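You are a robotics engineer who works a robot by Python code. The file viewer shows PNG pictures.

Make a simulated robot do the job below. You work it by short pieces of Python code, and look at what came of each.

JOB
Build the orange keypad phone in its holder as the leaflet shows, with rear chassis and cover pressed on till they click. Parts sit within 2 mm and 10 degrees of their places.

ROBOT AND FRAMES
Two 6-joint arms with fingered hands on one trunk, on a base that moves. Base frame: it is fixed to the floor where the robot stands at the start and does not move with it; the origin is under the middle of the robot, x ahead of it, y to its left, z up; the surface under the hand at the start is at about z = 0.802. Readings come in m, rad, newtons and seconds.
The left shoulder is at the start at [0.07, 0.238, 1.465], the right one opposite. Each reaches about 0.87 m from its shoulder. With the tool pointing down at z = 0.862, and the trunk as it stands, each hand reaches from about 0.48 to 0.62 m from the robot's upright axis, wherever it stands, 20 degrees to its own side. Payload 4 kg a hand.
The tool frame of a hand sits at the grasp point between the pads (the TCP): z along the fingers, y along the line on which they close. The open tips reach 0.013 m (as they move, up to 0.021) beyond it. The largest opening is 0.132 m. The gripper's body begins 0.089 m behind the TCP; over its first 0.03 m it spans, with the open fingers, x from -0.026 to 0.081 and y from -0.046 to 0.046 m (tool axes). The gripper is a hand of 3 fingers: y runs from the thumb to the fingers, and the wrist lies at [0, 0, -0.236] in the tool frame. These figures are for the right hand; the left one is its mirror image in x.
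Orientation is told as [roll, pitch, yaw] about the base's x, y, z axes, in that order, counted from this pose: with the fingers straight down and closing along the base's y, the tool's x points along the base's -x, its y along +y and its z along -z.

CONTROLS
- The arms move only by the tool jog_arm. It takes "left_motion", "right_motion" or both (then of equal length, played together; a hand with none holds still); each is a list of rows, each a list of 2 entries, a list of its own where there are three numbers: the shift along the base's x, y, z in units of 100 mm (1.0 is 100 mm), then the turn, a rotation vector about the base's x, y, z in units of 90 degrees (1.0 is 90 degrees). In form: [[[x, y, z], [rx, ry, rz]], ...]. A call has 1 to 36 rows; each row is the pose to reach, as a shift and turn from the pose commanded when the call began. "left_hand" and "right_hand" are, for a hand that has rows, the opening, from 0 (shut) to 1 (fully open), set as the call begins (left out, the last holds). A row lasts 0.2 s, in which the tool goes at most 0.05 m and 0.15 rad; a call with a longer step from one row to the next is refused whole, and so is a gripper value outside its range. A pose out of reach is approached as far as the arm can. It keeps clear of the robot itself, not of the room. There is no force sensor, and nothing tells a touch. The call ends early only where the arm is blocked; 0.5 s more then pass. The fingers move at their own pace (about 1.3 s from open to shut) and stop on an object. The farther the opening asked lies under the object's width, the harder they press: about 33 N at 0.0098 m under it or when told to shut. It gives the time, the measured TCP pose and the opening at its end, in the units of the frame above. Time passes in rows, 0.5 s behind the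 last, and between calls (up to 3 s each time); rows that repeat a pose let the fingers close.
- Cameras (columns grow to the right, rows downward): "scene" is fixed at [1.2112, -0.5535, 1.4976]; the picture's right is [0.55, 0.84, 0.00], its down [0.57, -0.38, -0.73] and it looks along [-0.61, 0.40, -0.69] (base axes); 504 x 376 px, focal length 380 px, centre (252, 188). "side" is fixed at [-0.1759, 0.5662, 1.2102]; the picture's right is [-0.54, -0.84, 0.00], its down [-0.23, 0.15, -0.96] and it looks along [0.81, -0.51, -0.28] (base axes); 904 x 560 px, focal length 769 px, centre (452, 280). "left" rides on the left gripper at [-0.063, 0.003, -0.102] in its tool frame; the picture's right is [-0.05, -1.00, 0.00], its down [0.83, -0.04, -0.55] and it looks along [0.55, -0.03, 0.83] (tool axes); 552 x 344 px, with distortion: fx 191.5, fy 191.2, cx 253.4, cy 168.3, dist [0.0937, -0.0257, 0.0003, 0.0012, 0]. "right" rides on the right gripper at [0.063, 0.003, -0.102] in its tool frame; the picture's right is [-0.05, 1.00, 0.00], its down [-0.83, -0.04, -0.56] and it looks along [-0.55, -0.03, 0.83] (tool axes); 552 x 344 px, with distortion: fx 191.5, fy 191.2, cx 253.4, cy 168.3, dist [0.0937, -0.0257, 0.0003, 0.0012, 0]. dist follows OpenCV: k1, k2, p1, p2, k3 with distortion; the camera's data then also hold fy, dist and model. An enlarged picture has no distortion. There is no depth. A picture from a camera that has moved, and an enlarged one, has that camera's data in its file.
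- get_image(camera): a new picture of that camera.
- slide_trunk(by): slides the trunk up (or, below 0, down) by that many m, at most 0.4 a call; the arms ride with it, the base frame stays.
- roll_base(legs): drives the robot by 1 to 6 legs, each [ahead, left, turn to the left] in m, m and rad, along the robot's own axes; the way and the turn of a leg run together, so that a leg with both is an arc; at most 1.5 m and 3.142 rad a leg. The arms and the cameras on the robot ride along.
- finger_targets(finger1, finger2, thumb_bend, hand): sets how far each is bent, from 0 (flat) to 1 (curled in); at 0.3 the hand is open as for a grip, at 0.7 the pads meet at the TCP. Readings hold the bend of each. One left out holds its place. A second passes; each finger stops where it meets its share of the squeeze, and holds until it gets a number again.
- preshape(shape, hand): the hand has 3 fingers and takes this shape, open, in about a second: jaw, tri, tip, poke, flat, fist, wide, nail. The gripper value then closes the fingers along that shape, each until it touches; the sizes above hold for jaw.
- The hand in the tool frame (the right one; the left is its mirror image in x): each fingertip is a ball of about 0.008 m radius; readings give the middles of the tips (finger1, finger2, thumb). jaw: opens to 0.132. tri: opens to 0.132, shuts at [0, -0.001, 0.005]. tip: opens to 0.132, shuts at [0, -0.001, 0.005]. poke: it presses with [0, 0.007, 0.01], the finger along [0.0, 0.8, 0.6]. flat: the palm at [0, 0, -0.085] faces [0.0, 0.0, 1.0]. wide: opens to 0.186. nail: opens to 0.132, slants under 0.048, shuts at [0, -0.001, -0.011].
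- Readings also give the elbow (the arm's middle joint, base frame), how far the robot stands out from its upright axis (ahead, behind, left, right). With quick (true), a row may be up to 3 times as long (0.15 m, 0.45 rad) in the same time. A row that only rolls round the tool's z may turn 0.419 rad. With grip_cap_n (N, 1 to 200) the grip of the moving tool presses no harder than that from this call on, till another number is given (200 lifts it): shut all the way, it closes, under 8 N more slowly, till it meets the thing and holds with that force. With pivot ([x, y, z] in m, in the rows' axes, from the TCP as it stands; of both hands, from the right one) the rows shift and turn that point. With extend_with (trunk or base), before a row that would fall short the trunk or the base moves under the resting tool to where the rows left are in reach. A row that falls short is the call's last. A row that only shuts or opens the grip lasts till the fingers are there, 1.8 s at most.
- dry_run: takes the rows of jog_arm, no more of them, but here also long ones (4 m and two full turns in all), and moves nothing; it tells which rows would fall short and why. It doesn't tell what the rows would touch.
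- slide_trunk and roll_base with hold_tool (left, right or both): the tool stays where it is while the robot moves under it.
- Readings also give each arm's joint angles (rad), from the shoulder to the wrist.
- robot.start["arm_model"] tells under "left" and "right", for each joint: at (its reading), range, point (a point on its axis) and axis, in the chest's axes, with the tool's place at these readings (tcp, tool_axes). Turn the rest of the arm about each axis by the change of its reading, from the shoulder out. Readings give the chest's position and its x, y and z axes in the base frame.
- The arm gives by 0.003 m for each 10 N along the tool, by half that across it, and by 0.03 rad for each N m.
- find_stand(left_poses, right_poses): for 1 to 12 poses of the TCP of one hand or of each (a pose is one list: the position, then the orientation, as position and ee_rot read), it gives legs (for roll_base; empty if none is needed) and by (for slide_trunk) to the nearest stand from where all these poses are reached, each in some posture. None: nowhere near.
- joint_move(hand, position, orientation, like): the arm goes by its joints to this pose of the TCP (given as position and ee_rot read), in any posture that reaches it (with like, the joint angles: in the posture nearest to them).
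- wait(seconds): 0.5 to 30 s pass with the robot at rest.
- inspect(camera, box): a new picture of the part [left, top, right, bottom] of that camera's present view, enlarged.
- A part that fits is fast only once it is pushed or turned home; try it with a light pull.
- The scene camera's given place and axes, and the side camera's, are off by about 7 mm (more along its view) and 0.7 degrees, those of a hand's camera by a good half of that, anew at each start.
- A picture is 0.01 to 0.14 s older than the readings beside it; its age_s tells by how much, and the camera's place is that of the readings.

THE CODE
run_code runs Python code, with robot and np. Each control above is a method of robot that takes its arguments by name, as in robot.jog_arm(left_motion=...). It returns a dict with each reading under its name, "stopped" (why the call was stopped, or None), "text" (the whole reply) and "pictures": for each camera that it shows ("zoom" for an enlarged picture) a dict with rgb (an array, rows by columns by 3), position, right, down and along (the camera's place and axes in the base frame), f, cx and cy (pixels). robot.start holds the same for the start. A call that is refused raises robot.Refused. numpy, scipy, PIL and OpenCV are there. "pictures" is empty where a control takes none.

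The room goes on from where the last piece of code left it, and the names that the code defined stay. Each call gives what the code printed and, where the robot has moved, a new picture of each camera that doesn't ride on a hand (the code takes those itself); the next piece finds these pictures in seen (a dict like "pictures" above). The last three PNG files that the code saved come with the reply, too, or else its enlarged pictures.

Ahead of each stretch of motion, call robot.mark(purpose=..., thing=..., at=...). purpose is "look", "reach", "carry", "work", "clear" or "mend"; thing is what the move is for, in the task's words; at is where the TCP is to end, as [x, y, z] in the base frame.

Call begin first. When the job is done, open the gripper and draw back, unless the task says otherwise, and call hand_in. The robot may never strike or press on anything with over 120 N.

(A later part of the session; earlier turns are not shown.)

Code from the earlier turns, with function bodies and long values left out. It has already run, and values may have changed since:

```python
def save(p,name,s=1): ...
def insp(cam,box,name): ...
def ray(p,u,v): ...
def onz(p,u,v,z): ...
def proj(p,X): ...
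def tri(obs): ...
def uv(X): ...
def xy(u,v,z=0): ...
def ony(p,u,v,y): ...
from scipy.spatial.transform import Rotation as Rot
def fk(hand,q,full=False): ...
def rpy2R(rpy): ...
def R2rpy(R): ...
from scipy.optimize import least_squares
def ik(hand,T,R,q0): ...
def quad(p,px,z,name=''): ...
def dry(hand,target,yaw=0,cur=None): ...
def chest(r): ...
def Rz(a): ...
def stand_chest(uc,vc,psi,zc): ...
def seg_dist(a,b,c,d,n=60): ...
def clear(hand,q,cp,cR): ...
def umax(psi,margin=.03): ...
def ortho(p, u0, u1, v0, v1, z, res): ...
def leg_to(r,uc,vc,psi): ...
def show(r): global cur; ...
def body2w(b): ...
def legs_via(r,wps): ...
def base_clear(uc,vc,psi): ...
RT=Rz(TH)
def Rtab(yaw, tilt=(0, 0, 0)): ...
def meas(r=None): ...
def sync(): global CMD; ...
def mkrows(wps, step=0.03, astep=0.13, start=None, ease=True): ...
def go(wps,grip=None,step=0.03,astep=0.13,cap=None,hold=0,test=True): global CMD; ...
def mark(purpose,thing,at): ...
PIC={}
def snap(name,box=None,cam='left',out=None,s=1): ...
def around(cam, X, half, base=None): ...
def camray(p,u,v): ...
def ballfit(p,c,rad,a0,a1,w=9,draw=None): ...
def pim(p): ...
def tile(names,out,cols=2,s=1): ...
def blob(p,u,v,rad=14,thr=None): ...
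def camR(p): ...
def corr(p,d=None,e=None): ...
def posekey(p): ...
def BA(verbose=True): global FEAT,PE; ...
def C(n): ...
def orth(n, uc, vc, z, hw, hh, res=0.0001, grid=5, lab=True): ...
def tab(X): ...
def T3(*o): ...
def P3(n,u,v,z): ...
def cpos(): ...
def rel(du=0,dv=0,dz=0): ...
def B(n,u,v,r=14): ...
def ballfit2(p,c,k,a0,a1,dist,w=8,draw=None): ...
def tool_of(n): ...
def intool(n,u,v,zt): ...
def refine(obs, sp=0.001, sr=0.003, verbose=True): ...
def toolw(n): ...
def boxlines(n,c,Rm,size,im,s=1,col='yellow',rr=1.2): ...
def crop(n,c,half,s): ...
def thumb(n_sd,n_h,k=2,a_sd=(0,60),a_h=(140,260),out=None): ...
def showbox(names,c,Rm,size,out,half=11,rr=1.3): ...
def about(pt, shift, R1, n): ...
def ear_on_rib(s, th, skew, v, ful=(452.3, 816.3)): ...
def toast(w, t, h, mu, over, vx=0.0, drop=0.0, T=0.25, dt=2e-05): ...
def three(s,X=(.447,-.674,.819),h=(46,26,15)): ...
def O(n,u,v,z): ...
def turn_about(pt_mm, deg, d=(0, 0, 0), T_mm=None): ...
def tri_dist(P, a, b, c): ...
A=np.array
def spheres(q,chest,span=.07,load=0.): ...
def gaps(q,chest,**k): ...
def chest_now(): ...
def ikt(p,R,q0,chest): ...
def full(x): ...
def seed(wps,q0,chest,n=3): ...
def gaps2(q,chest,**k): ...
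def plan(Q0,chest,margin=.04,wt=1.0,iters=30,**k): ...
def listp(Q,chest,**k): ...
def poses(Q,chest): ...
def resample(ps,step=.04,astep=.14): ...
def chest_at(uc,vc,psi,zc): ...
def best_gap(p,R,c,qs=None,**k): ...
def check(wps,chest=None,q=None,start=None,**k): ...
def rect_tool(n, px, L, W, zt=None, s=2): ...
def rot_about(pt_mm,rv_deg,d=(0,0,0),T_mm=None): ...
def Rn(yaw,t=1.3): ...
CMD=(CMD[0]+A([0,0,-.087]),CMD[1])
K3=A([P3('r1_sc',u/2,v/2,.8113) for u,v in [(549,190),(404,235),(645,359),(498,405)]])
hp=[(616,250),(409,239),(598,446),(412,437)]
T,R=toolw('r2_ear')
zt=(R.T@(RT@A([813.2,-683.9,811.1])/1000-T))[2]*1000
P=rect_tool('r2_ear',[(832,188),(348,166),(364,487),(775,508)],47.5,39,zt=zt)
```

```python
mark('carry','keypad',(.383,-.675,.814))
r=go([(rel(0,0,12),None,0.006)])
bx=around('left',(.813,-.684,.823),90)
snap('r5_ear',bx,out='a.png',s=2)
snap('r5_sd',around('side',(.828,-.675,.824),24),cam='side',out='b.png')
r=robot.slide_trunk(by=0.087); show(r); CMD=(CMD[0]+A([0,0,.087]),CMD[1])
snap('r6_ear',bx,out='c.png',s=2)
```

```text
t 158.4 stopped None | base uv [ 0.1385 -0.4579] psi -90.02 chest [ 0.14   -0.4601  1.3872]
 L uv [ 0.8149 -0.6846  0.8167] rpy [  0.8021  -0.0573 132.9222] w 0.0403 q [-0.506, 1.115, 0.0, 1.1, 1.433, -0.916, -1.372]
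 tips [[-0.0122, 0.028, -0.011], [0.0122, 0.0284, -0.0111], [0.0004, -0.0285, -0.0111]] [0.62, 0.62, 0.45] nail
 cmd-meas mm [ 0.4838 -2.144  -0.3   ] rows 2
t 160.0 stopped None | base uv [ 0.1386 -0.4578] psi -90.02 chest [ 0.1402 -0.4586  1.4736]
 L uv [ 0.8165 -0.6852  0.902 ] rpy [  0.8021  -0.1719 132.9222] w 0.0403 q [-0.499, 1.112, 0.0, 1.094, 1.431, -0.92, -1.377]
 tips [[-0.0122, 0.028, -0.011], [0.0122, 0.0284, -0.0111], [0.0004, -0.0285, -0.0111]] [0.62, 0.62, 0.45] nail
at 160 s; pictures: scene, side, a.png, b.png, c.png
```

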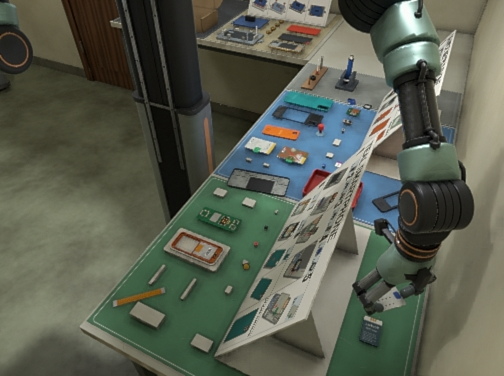

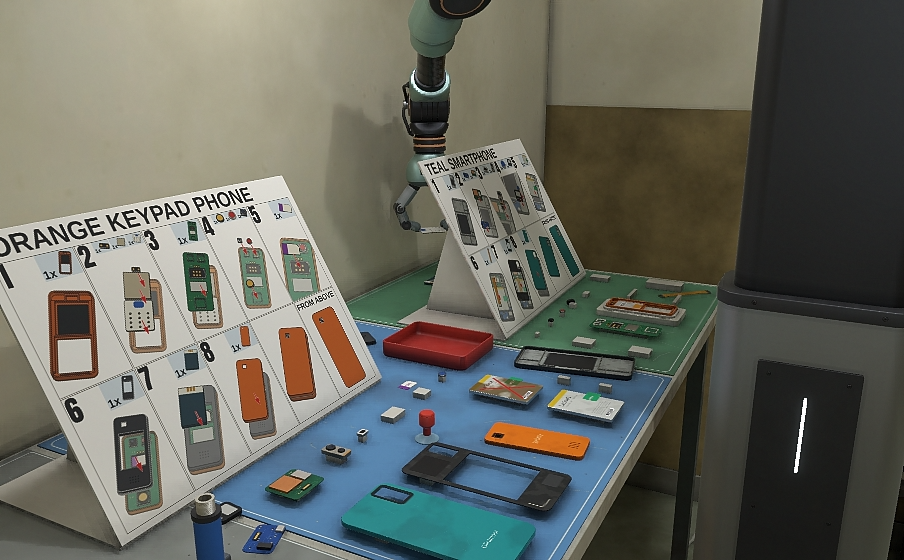

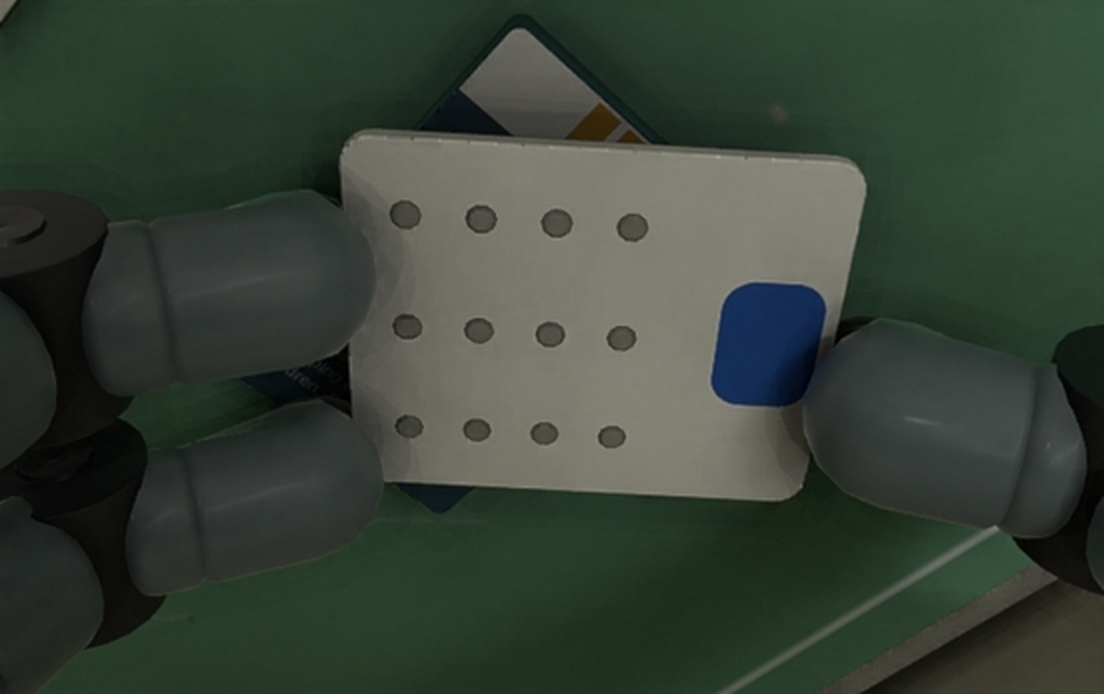

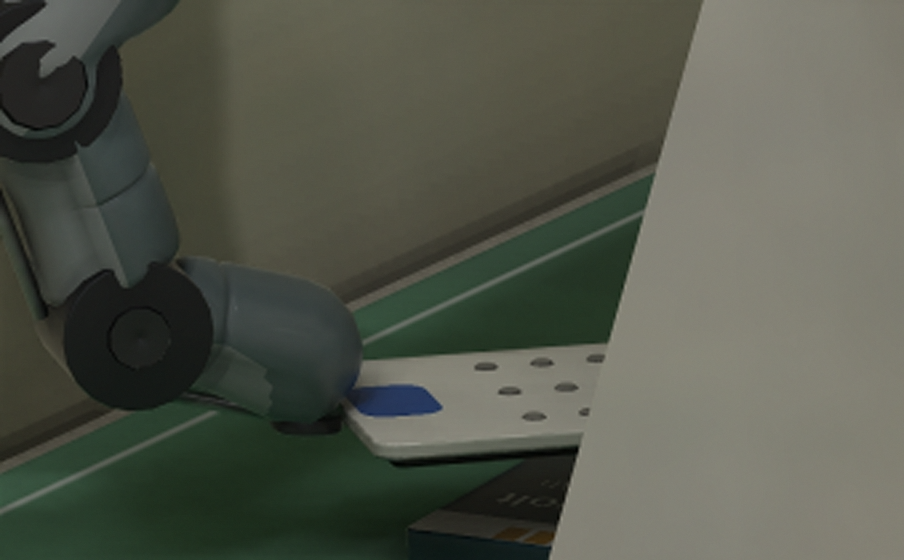

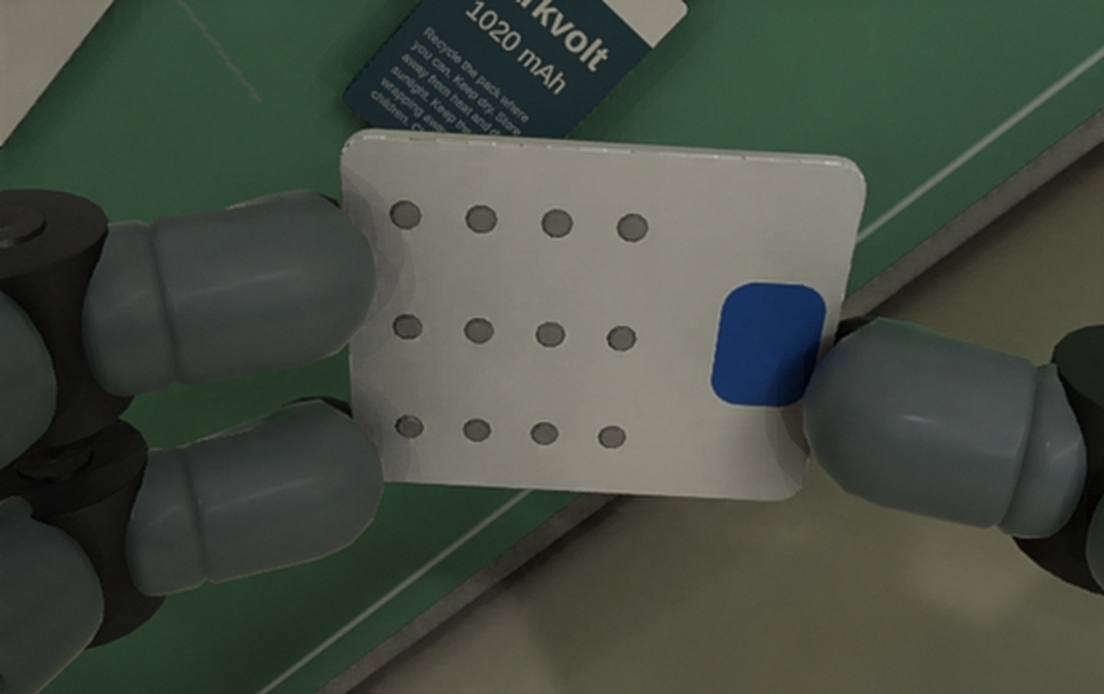

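```python
def dimples_tool(n,hp):
    # plane fit of the four outer dimples (known spacing) in the tool frame
    px=[B(n,u/2,v/2,9)[1:] for u,v in hp]; p=corr(PIC[n]); T,R=tool_of(n)
    L=np.linalg.norm((K3[0]+K3[2]-K3[1]-K3[3])/2); W=np.linalg.norm((K3[0]+K3[1]-K3[2]-K3[3])/2)
    M=A([[-W/2,-L/2,0],[-W/2,L/2,0],[W/2,-L/2,0],[W/2,L/2,0]])+[0,7.64,0]
    f=lambda x:np.r_[np.concatenate([proj(p,T+R@((Rot.from_rotvec(x[3:]).as_matrix()@m+x[:3])/1000))[0]-A(q) for m,q in zip(M,px)]),x[3:5]*10]
    s=least_squares(f,[0,0,-5,0,0,0]); print(L,W,s.x[:3],np.degrees(s.x[3:]),np.abs(s.fun).max()); return s.x
KX=dimples_tool('r6_ear',[(632,227),(405,214),(611,437),(409,426)])
P=rect_tool('r6_ear',[(869,161),(339,135),(355,483),(805,503)],47.35,38.8)
ch=chest_now(); q0=A(cur['left_joint angles'])
# tool x = -v, tool y = -u at yaw -270
tgt=A([383.2+KX[1],-674.3+KX[0]])-[0.7,1.0]; print(tgt)
Q=seed([(cpos(),CMD[1]),((.815,-.73,1.0),Rtab(-215,(10,0,0))),((.78,-.77,1.10),Rtab(-205,(17,-6,0))),((.67,-.78,1.11),Rtab(-220,(15,-12,0))),((.53,-.74,.99),Rtab(-245,(8,-6,0))),((tgt[0]/1000,tgt[1]/1000,.86),Rtab(-270))],q0,ch,n=5)
Qs,c=plan(Q,ch,span=.072,load=.032,iters=40); print(c); listp(Qs,ch,span=.072,load=.032)
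```

```text
20.944744567552082 23.858787165319143 [-3.6083 -0.0982 -4.6424] [-0.5856  0.3764  0.8937] 0.4080482982368494
centre [-3.88  0.13 -5.06] size 47.41 38.85 len axis 0.24 wid axis -90.07
[ 382.4018 -678.9083]
0.02252066525361597
[ 0.815 -0.687  0.903] tilt [-1. -0.] yaw -227 q [-0.48  1.1   1.09  1.41 -0.93 -1.37] leaf 0.050(25) wall 0.017 low 0.046
[ 0.815 -0.7    0.931] tilt [-0.  4.] yaw -227 q [-0.44  1.15  1.13  1.35 -1.06 -1.28] leaf 0.034(25) wall 0.017 low 0.074
[ 0.817 -0.713  0.96 ] tilt [0. 7.] yaw -225 q [-0.39  1.19  1.17  1.32 -1.18 -1.19] leaf 0.029(25) wall 0.018 low 0.103
[ 0.819 -0.725  0.989] tilt [ 1. 10.] yaw -222 q [-0.34  1.23  1.2   1.28 -1.29 -1.09] leaf 0.038(25) wall 0.019 low 0.132
[ 0.821 -0.736  1.018] tilt [ 2. 13.] yaw -219 q [-0.28  1.25  1.21  1.26 -1.39 -1.01] leaf 0.038(28) wall 0.021 low 0.161
[ 0.821 -0.746  1.045] tilt [ 2. 14.] yaw -217 q [-0.22  1.27  1.24  1.24 -1.49 -0.94] leaf 0.037(28) wall 0.024 low 0.188
[ 0.813 -0.756  1.07 ] tilt [ 3. 16.] yaw -217 q [-0.17  1.29  1.28  1.22 -1.58 -0.91] leaf 0.038(28) wall 0.032 low 0.213
[ 0.8   -0.764  1.092] tilt [ 4. 18.] yaw -219 q [-0.13  1.3   1.34  1.2  -1.66 -0.89] leaf 0.042(28) wall 0.044 low 0.235
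[ 0.783 -0.772  1.11 ] tilt [ 5. 19.] yaw -224 q [-0.1   1.3   1.41  1.18 -1.74 -0.89] leaf 0.046(44) wall 0.058 low 0.253
[ 0.763 -0.778  1.124] tilt [ 7. 20.] yaw -229 q [-0.08  1.3   1.5   1.16 -1.81 -0.9 ] leaf 0.041(44) wall 0.075 low 0.267
[ 0.741 -0.782  1.134] tilt [ 9. 20.] yaw -235 q [-0.07  1.29  1.6   1.14 -1.86 -0.93] leaf 0.038(44) wall 0.094 low 0.277
[ 0.718 -0.785  1.138] tilt [11. 19.] yaw -242 q [-0.07  1.27  1.7   1.11 -1.9  -0.95] leaf 0.037(44) wall 0.115 low 0.281
[ 0.693 -0.786  1.134] tilt [12. 18.] yaw -249 q [-0.08  1.23  1.78  1.08 -1.92 -0.99] leaf 0.037(44) wall 0.137 low 0.277
[ 0.668 -0.785  1.122] tilt [12. 17.] yaw -254 q [-0.1   1.19  1.86  1.03 -1.93 -1.02] leaf 0.039(44) wall 0.160 low 0.265
[ 0.644 -0.782  1.106] tilt [12. 15.] yaw -259 q [-0.13  1.12  1.92  0.98 -1.92 -1.06] leaf 0.047(44) wall 0.175 low 0.249
[ 0.62  -0.778  1.086] tilt [12. 14.] yaw -263 q [-0.16  1.05  1.97  0.91 -1.91 -1.11] leaf 0.058(44) wall 0.186 low 0.229
[ 0.596 -0.772  1.063] tilt [10. 12.] yaw -267 q [-0.2   0.97  2.01  0.84 -1.89 -1.15] leaf 0.064(40) wall 0.200 low 0.206
[ 0.572 -0.765  1.04 ] tilt [ 9. 10.] yaw -269 q [-0.25  0.89  2.04  0.77 -1.86 -1.19] leaf 0.068(40) wall 0.217 low 0.183
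[ 0.548 -0.757  1.016] tilt [7. 9.] yaw 90 q [-0.29  0.79  2.06  0.68 -1.82 -1.24] leaf 0.074(40) wall 0.237 low 0.159
[ 0.525 -0.748  0.991] tilt [5. 7.] yaw 89 q [-0.34  0.69  2.07  0.59 -1.78 -1.28] leaf 0.080(40) wall 0.260 low 0.134
[ 0.501 -0.738  0.968] tilt [4. 6.] yaw 89 q [-0.38  0.59  2.07  0.5  -1.72 -1.33] leaf 0.086(40) wall 0.287 low 0.111
[ 0.477 -0.728  0.944] tilt [2. 4.] yaw 89 q [-0.43  0.48  2.06  0.41 -1.67 -1.38] leaf 0.093(40) wall 0.317 low 0.087
[ 0.454 -0.717  0.922] tilt [1. 3.] yaw 89 q [-0.47  0.37  2.04  0.32 -1.6  -1.42] leaf 0.101(40) wall 0.350 low 0.065
[ 0.43  -0.705  0.9  ] tilt [0. 2.] yaw 90 q [-0.51  0.25  2.02  0.22 -1.53 -1.47] leaf 0.109(40) wall 0.383 low 0.043
[ 0.406 -0.692  0.879] tilt [-0.  1.] yaw -270 q [-0.54  0.14  1.99  0.12 -1.45 -1.52] leaf 0.119(40) wall 0.407 low 0.022
[ 0.382 -0.679  0.86 ] tilt [0. 0.] yaw 90 q [-0.57  0.02  1.94  0.02 -1.37 -1.56] leaf 0.130(40) wall 0.431 low 0.003
at 160 s; pictures: none, as the robot has not moved
```

```python
PS=poses(Qs,ch)
path=resample([(cpos(),CMD[1])]+PS[1:]+[(A([.3824,-.6789,.836]),Rn(-270.2,2.6))],step=.025,astep=.1); print(len(path))
k=int(np.argmax([w[0][2] for w in path]))-2
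r=go(path[:k+1],astep=.149,cap=9)
snap('r7_ear',bx,out='a.png',s=2)
if r['left_width']>.03:
    r=go(path[k+1:]+[((.3824,-.6789,.8205),None,.008)],astep=.149,hold=1)
    snap('r8_ear',around('left',(.383,-.672,.82),90),out='a.png',s=2)
    snap('r8_sd',around('side',(.383,-.674,.82),32),cam='side',out='b.png')
    snap('r8_sc',around('scene',(.383,-.674,.82),22),cam='scene',out='c.png')
```

```text
32
t 163.4 stopped None | base uv [ 0.1385 -0.4579] psi -90.02 chest [ 0.1402 -0.4594  1.4742]
 L uv [ 0.7508 -0.7783  1.13  ] rpy [-18.8503 -10.3705 130.7449] w 0.04 q [-0.166, 1.377, 0.0, 1.581, 1.241, -1.754, -0.881]
 tips [[-0.0119, 0.0279, -0.0097], [0.0113, 0.029, -0.0095], [0.0004, -0.0285, -0.0111]] [0.62, 0.61, 0.45] nail
 cmd-meas mm [ 0.6462 -1.9518 -0.183 ] rows 11
t 169.2 stopped None | base uv [ 0.1385 -0.4579] psi -90.02 chest [ 0.1392 -0.4589  1.4735]
 L uv [ 0.3827 -0.6776  0.8215] rpy [ 2.2918 -0.0573 89.9503] w 0.0399 q [-0.545, 0.059, 0.0, 1.794, 0.096, -1.248, -1.573]
 tips [[-0.0115, 0.0278, -0.011], [0.0128, 0.0278, -0.0104], [0.0004, -0.0285, -0.0111]] [0.62, 0.62, 0.45] nail
 cmd-meas mm [-0.2867 -1.3412 -1.    ] rows 24
at 169 s; pictures: scene, side, a.png, b.png, c.png
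```

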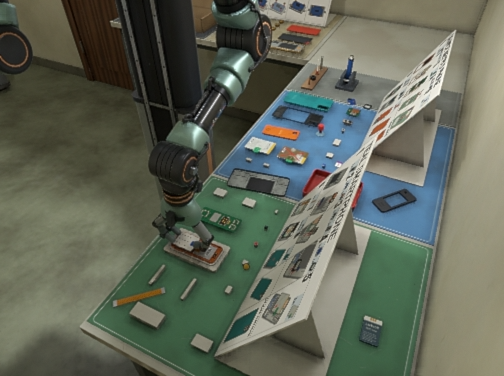

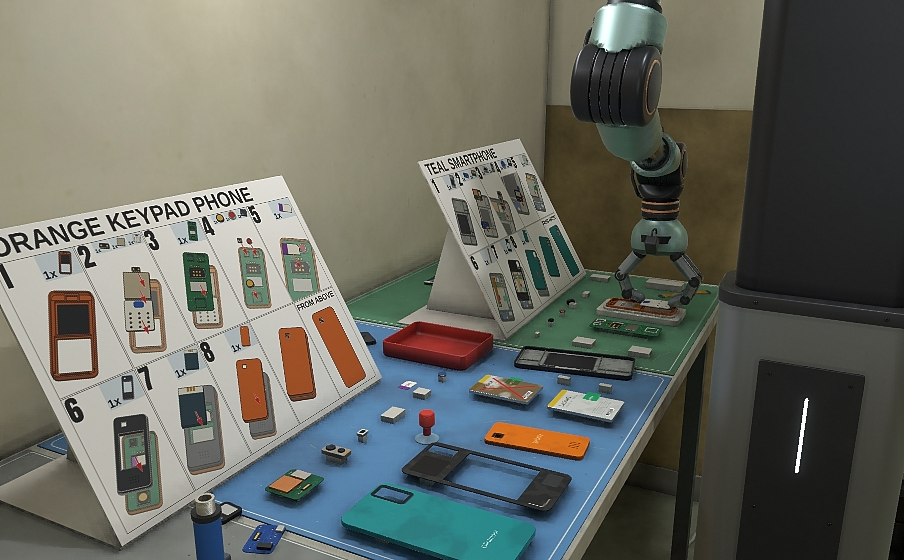

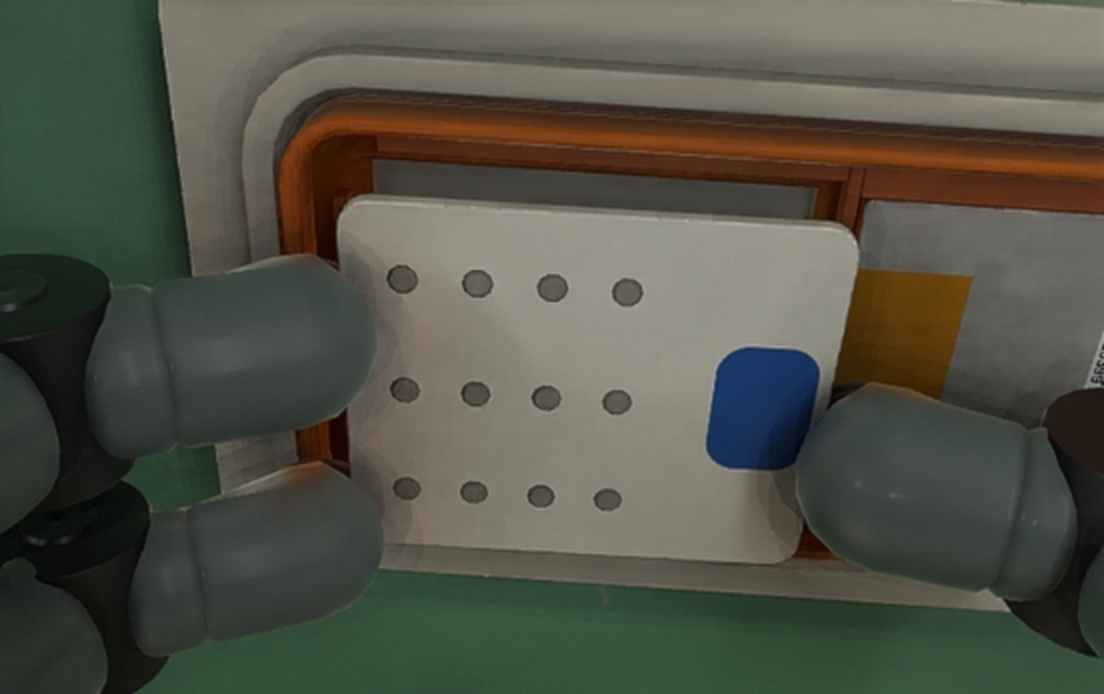

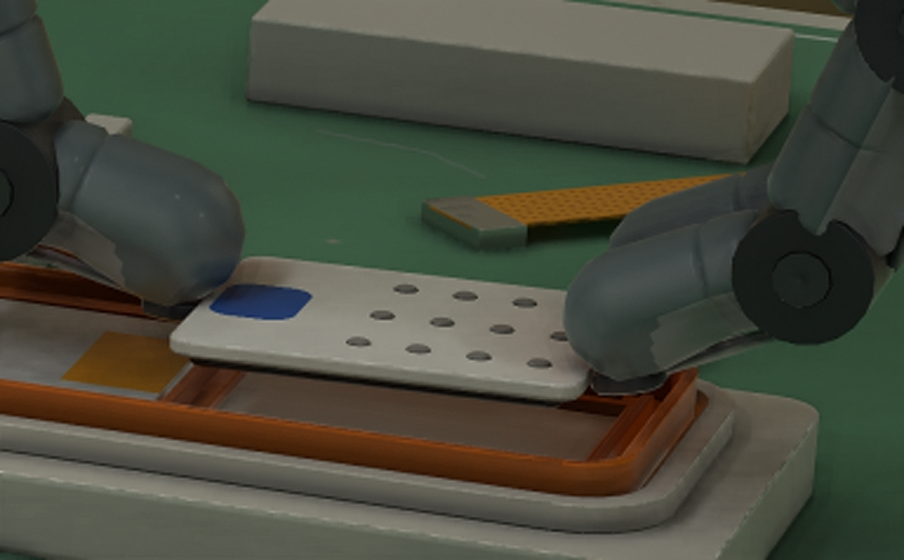

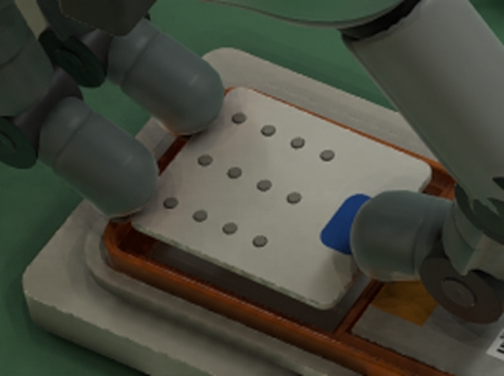

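```python
def kp(sd,sc,pairs):
    F=A([T3(B(sd,*a,14),B(sc,*b,9))[0] for a,b in pairs]); print(F); return F
F=kp('r8_sd','r8_sc',[((358,341),(327,155)),((539,363),(239,118)),((405,289),(260,241)),((524,302),(200,215))])
refine([('r8_ear',F[i],*B('r8_ear',u/2,v/2,9)[1:]) for i,(u,v) in enumerate([(627,292),(402,279),(608,499),(473,492)])])
du=(F[0]-F[1]); du/=np.linalg.norm(du); kc=(F[0]+F[2])/2+du*(7.64-20.94/2); print('centre',kc,'dir',np.degrees(np.arctan2(du[1],du[0])),'pitch',np.degrees(np.arcsin(du[2])),'roll',np.degrees((F[0]-F[2])[2]/23.86))
print(tab(toolw('r8_ear')[0]))
tile([orth('r8_ear',.383,-.658,.8163,.032,.009,res=0.00005),orth('r8_sc',.383,-.692,.8163,.032,.007,res=0.00005),orth('q4_ear',.383,-.690,.8163,.032,.009,res=0.00005)],'c.png',1)
```

```text
[[ 386.92 -662.43  825.81]
 [ 365.96 -662.62  826.2 ]
 [ 386.76 -686.62  825.63]
 [ 372.78 -686.54  825.94]]
pose fix [-0.5   0.74 -0.41] [0.01 0.01 0.04] res [ 0.1 -0.6 -0.3  0.7  0.1  0.1  0.1 -0.4]
centre [ 384.0106 -674.5506  825.7726] dir 0.5193654552206419 pitch -1.0659283428852433 roll 0.4322397448596795
[ 384.2  -677.94  821.43]
c.png tile size 1280 360
at 169 s; pictures: c.png
```

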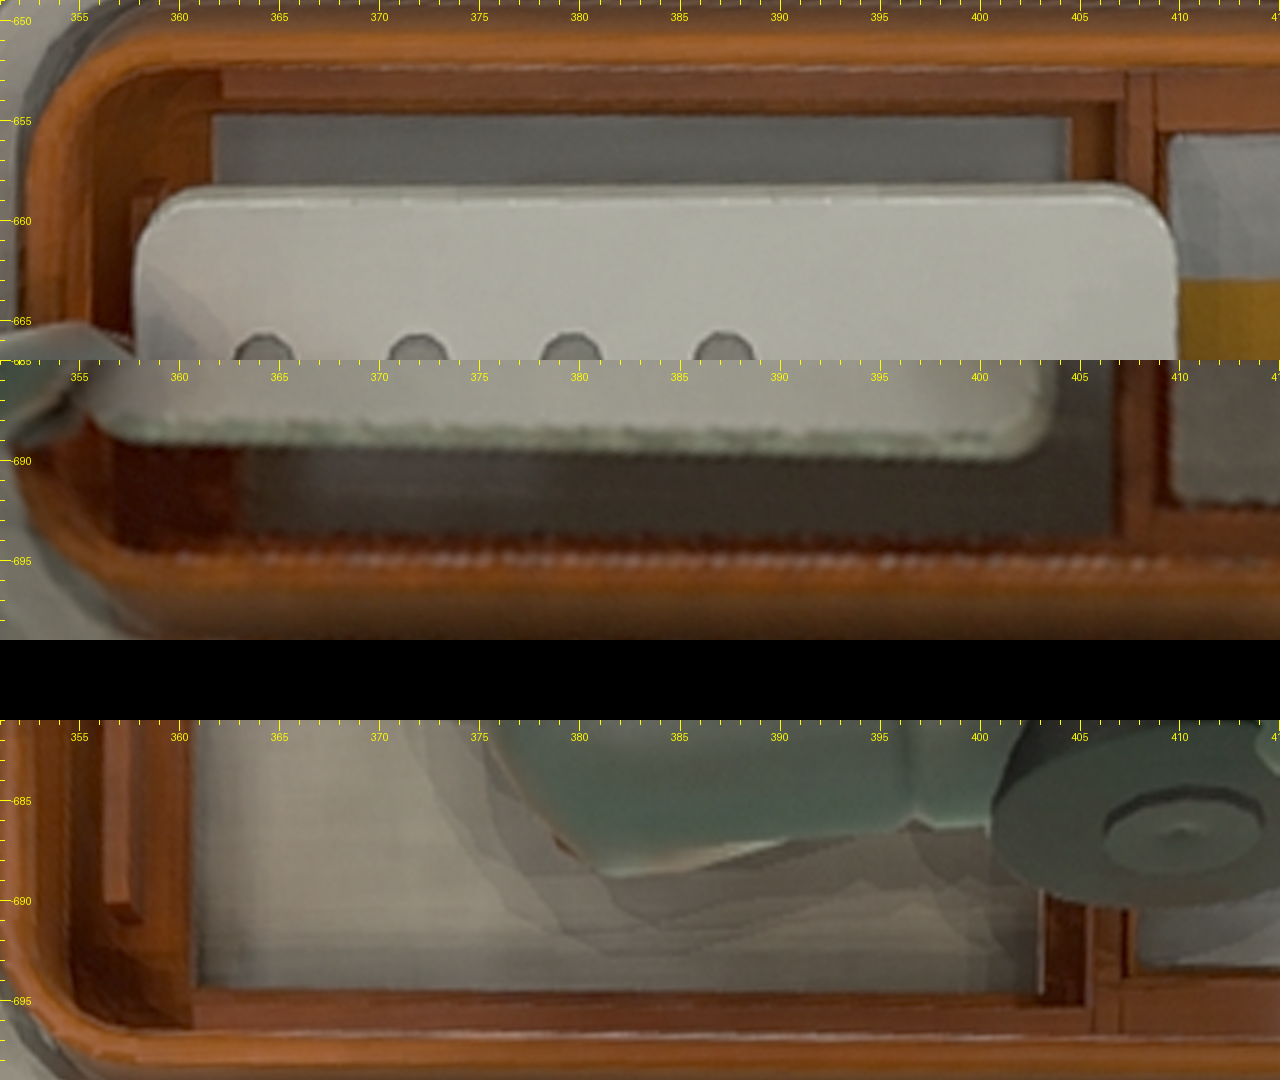

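```python
p,R=rot_about(kc,(-0.3,1.2,0),(-0.75,0.55,-2),tab(toolw('r8_ear')[0]))
r=go([(p,R),(p+[0,0,-.0027],None,0.0015)],hold=1)
snap('r9_ear',around('left',(.383,-.672,.82),90),out='a.png',s=2)
snap('r9_sd',PIC['r8_sd'].get('box') or around('side',(.383,-.674,.82),32),cam='side',out='b.png')
snap('r9_sc',around('scene',(.383,-.674,.82),22),cam='scene',out='c.png')
```

```text
t 170.1 stopped None | base uv [ 0.1385 -0.4579] psi -90.02 chest [ 0.139  -0.4588  1.4735]
 L uv [ 0.3818 -0.6771  0.8171] rpy [ 3.7815  0.1146 89.8357] w 0.0399 q [-0.545, 0.073, 0.0, 1.78, 0.136, -1.23, -1.58]
 tips [[-0.0115, 0.0278, -0.011], [0.0128, 0.0278, -0.0104], [0.0004, -0.0285, -0.0111]] [0.62, 0.62, 0.45] nail
 cmd-meas mm [-0.2158 -1.2368 -1.2852] rows 4
at 170 s; pictures: scene, side, a.png, b.png, c.png
```

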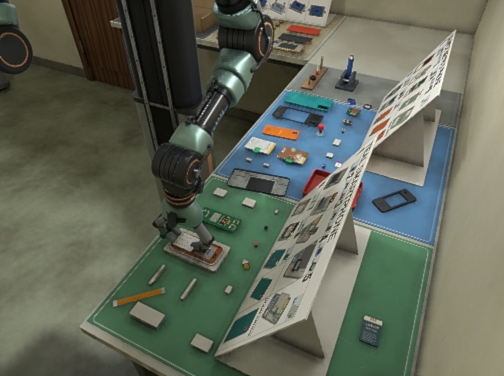

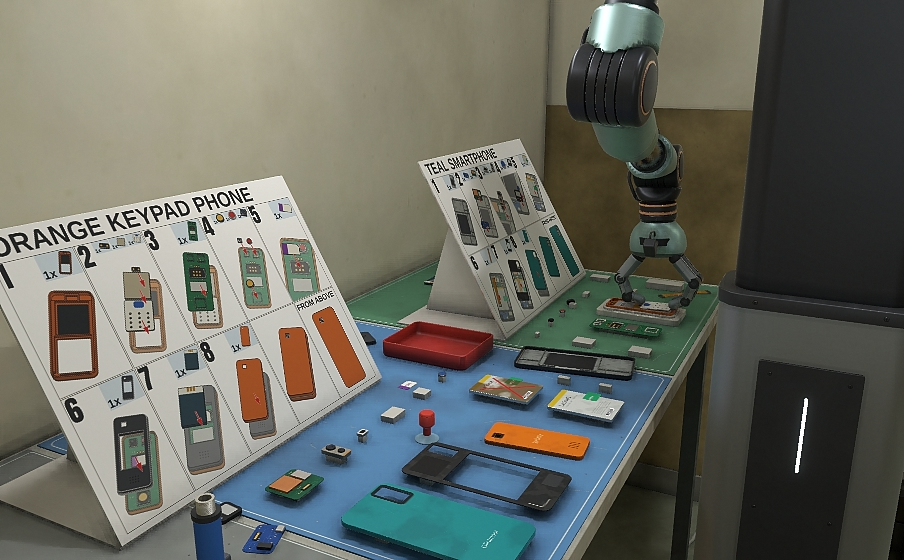

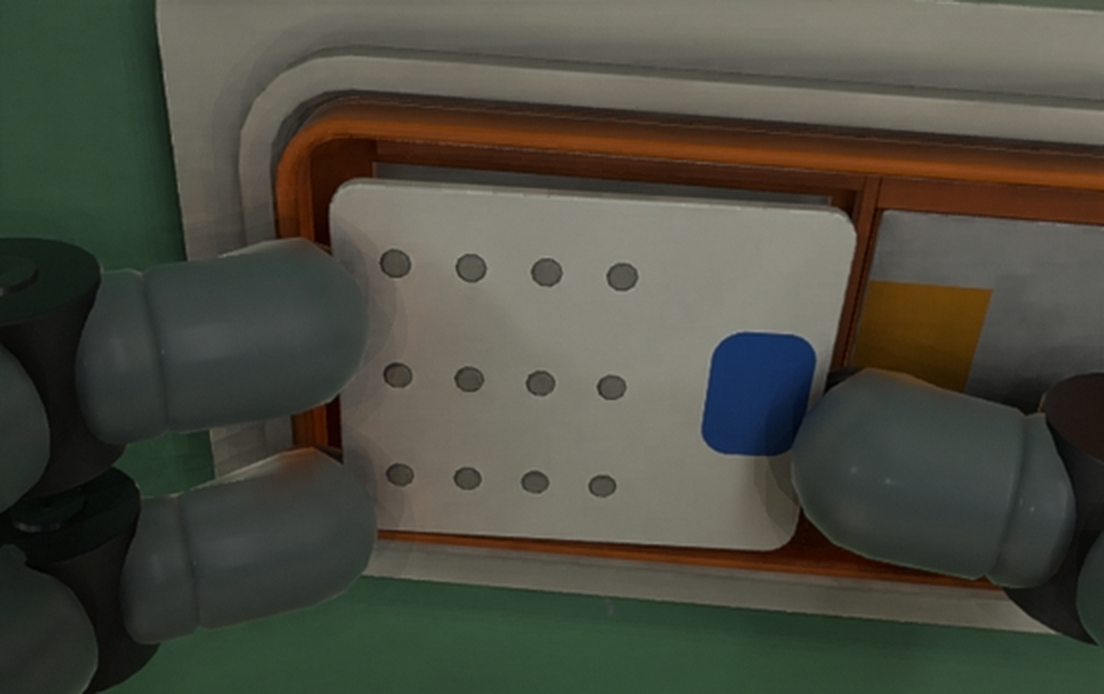

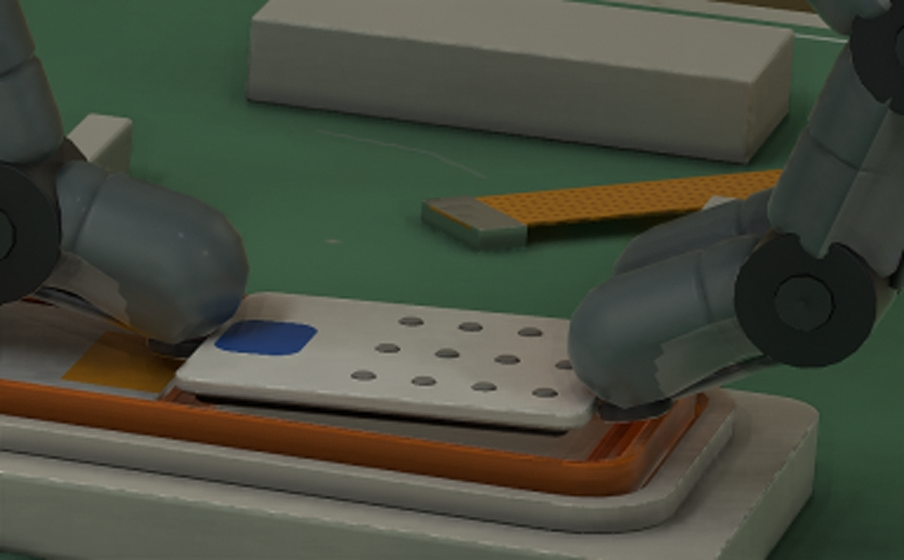

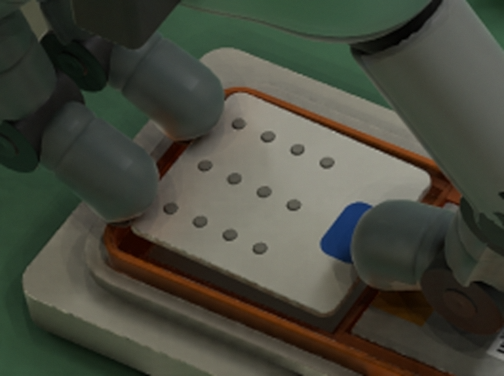

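```python
F=kp('r9_sd','r9_sc',[((363,375),(327,162)),((544,392),(238,124)),((411,321),(260,248)),((529,332),(200,222))])
refine([('r9_ear',F[i],*B('r9_ear',u/2,v/2,9)[1:]) for i,(u,v) in enumerate([(622,277),(395,264),(602,486),(467,478)])])
du=(F[0]-F[1]); du/=np.linalg.norm(du); kc=(F[0]+F[2])/2+du*(7.64-20.94/2); print('centre',kc,'dir',np.degrees(np.arctan2(du[1],du[0])),'pitch',np.degrees(np.arcsin(du[2])),'roll',np.degrees((F[0]-F[2])[2]/23.86))
print('plate corners',[P3('r9_ear',u/2,v/2,z) for u,v,z in [(859,211,.8205),(328,182,.8226)]])
orth('r9_ear',.383,-.658,.8163,.032,.009,res=0.00005).save('a.png')
```

```text
[[ 385.85 -661.67  822.07]
 [ 364.91 -661.7   823.02]
 [ 385.66 -685.62  822.03]
 [ 371.71 -685.67  822.67]]
pose fix [-0.76  2.24 -0.27] [-0.01  0.01  0.02] res [ 0.6 -0.5 -0.7  0.2  0.2 -0.1 -0.2  0. ]
centre [ 382.9279 -673.6491  822.1783] dir 0.08208558784082029 pitch -2.5975948907773203 roll 0.09605327663569665
plate corners [array([ 406.18, -654.37,  820.5 ]), array([ 359.01, -654.4 ,  822.6 ])]
at 170 s; pictures: a.png
```

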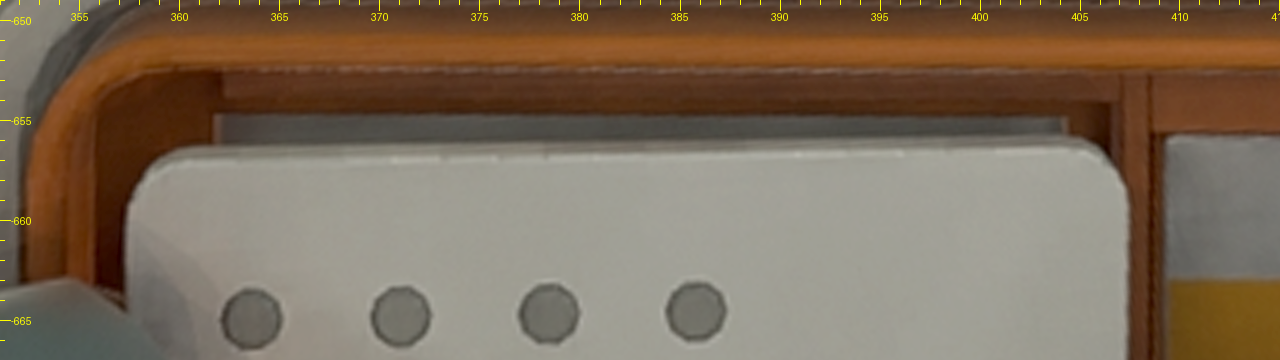

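```python
r=go([(rel(0.45,-0.35,-1.1),None)],hold=1)
snap('s0_ear',around('left',(.383,-.672,.82),90))
r=go([(rel(0,0,0),None)],grip=0.355,hold=1)
snap('s1_ear',around('left',(.383,-.672,.82),90),out='a.png',s=2)
snap('s1_sd',around('side',(.383,-.674,.82),32),cam='side',out='b.png')
snap('s1_sc',around('scene',(.383,-.674,.82),22),cam='scene',out='c.png')
```

```text
t 170.6 stopped None | base uv [ 0.1385 -0.4579] psi -90.02 chest [ 0.1392 -0.4589  1.4735]
 L uv [ 0.3819 -0.6771  0.8147] rpy [ 3.7815  0.1146 89.893 ] w 0.0399 q [-0.539, 0.073, 0.0, 1.772, 0.136, -1.227, -1.581]
 tips [[-0.0115, 0.0278, -0.011], [0.0128, 0.0278, -0.0104], [0.0004, -0.0285, -0.0111]] [0.62, 0.62, 0.45] nail
 cmd-meas mm [ 0.0972 -1.622   0.0148] rows 2
t 171.8 stopped None | base uv [ 0.1385 -0.4579] psi -90.02 chest [ 0.1391 -0.4589  1.4735]
 L uv [ 0.382  -0.6772  0.8149] rpy [ 3.7815  0.1146 89.8357] w 0.0447 q [-0.539, 0.073, 0.0, 1.772, 0.136, -1.227, -1.581]
 tips [[-0.0126, 0.031, -0.0104], [0.0123, 0.0303, -0.0103], [0.0, -0.0324, -0.0114]] [0.6, 0.6, 0.42] nail
 cmd-meas mm [ 0.0111 -1.5711 -0.1852] rows 2
at 172 s; pictures: scene, side, a.png, b.png, c.png
```

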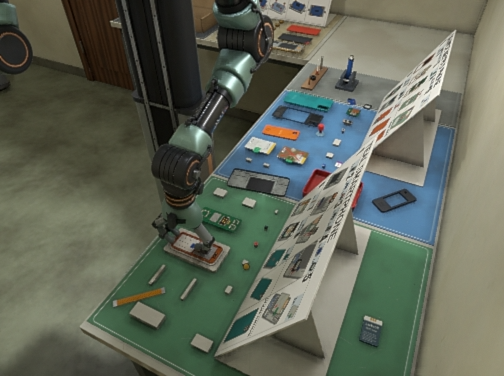

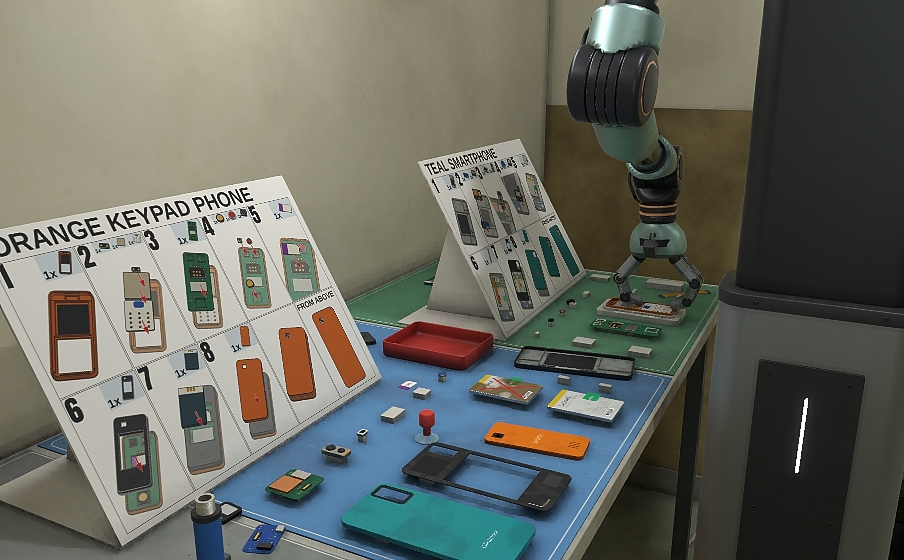

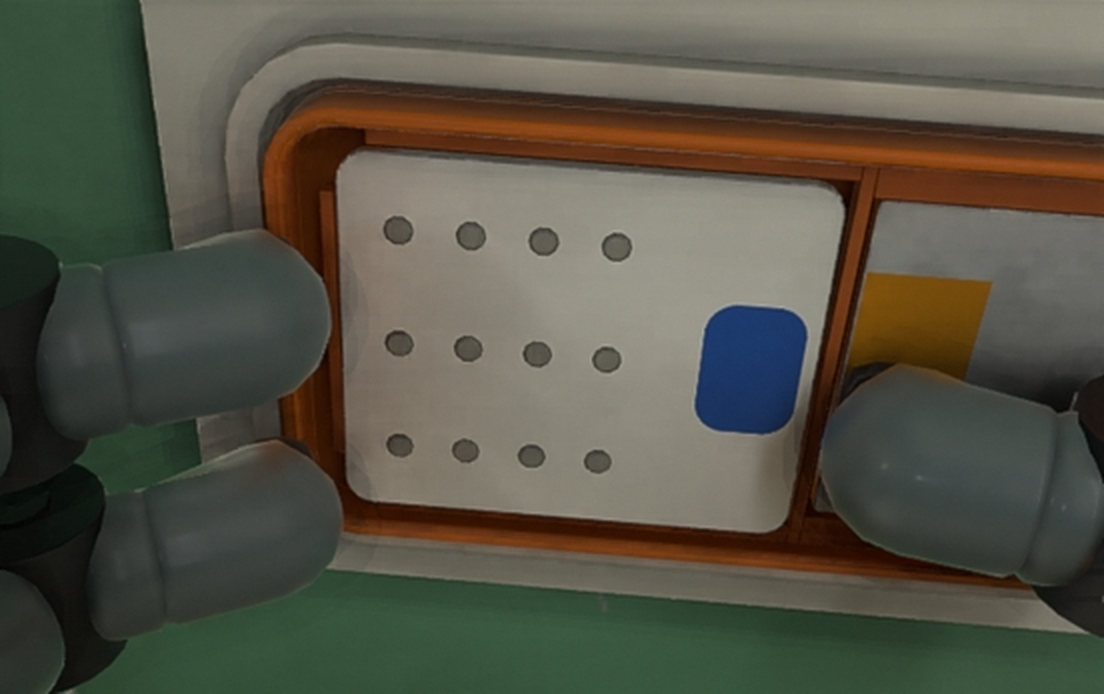

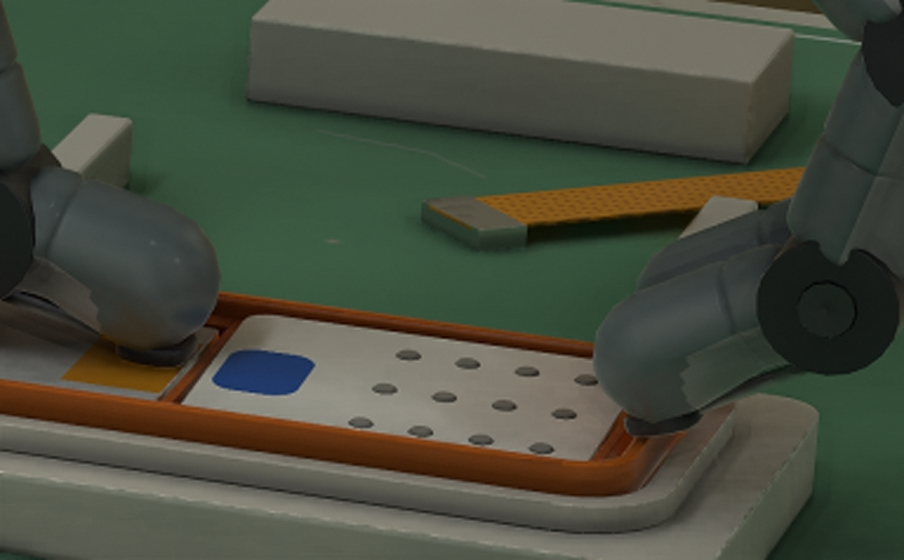

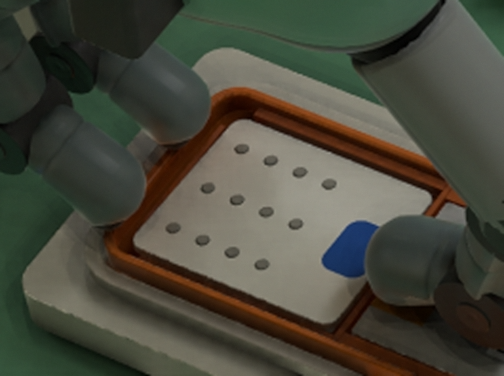

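```python
F=kp('s1_sd','s1_sc',[((360,422),(329,184)),((541,448),(242,149)),((408,355),(262,264)),((586,380),(173,228))])
refine([('s1_ear',F[i],*B('s1_ear',u/2,v/2,9)[1:]) for i,(u,v) in enumerate([(617,247),(398,230),(597,462),(399,445)])])
du=(F[0]-F[1]); du/=np.linalg.norm(du); kc=(F[0]+F[2])/2+du*(7.64-20.94/2); print('centre',kc,'dir',np.degrees(np.arctan2(du[1],du[0])),'pitch',np.degrees(np.arcsin(du[2])),'roll',np.degrees((F[0]-F[2])[2]/23.86))
orth('s1_ear',.383,-.674,.8163,.034,.026,res=0.00006).save('a.png')
orth('s1_sc',.383,-.674,.8163,.034,.026,res=0.00006).save('b.png')
```

```text
[[ 385.95 -662.58  815.96]
 [ 365.1  -662.53  815.98]
 [ 385.82 -686.4   817.6 ]
 [ 364.75 -686.46  817.73]]
pose fix [ 0.39  1.06 -0.59] [-0.    0.02  0.02] res [-0.1 -0.6  0.3  0.6  0.3 -0.3 -0.5  0.1]
centre [ 383.055  -674.4832  816.7827] dir -0.13739968748547848 pitch -0.05495980546055101 roll -3.938184342055919
at 172 s; pictures: a.png, b.png
```

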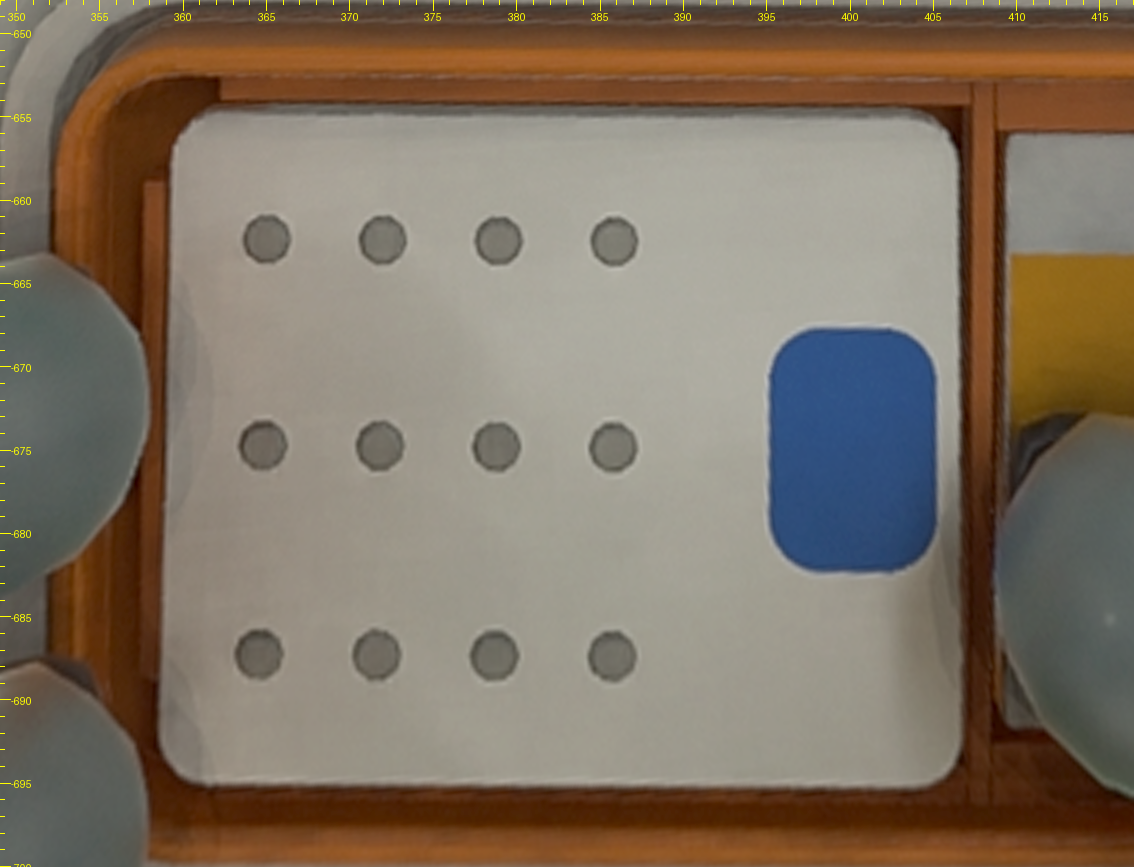

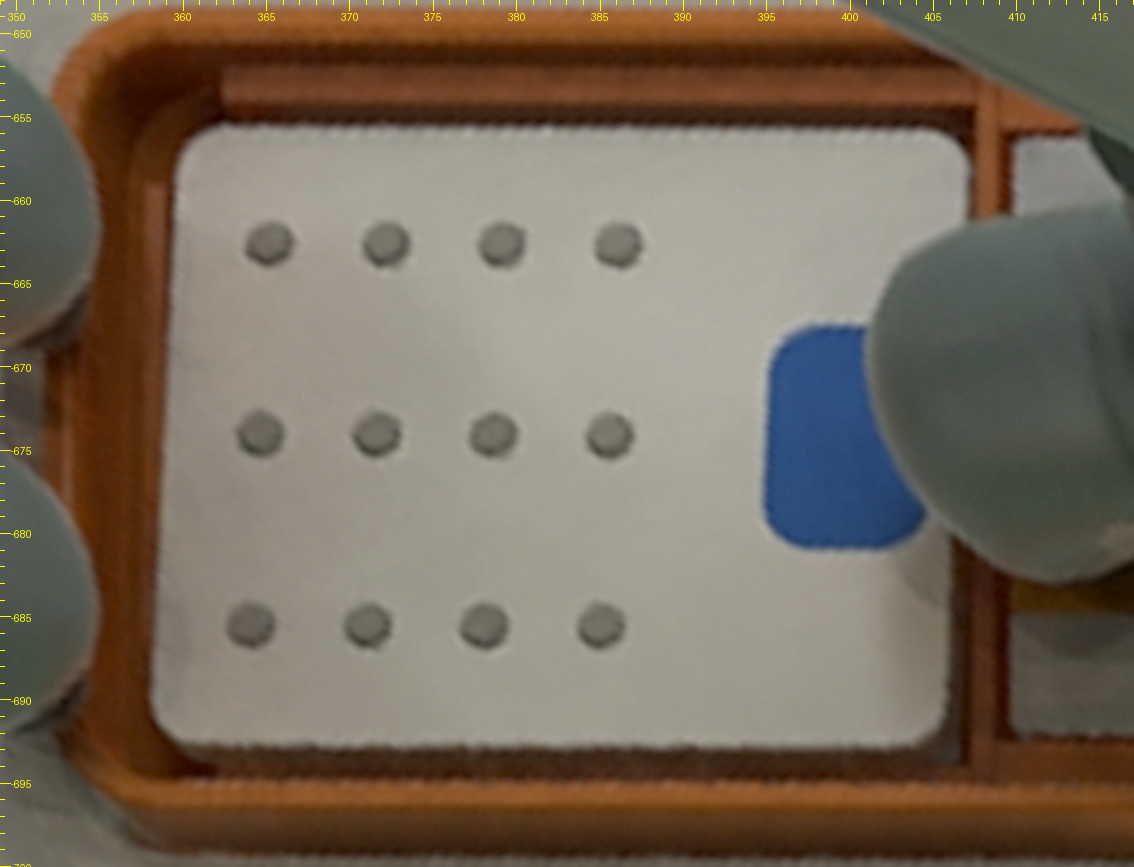

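```python
c=thumb('s1_sd','s1_ear',a_sd=(275,385),a_h=(130,220),out='b.png')
c=thumb('s1_sc','s1_ear',a_sd=(130,260),a_h=(130,220),out='c.png')
```

```text
ball 2 (array([ 415.86, -677.93,  825.42]), array([0.22, 0.22])) fit 0.94 0.76 from readings [ 416.21 -678.49  825.11]
b.png tile size 904 560
ball 2 (array([ 415.75, -677.96,  825.29]), array([0.1, 0.1])) fit 0.87 0.76 from readings [ 416.21 -678.49  825.11]
c.png tile size 552 376
at 172 s; pictures: b.png, c.png
```

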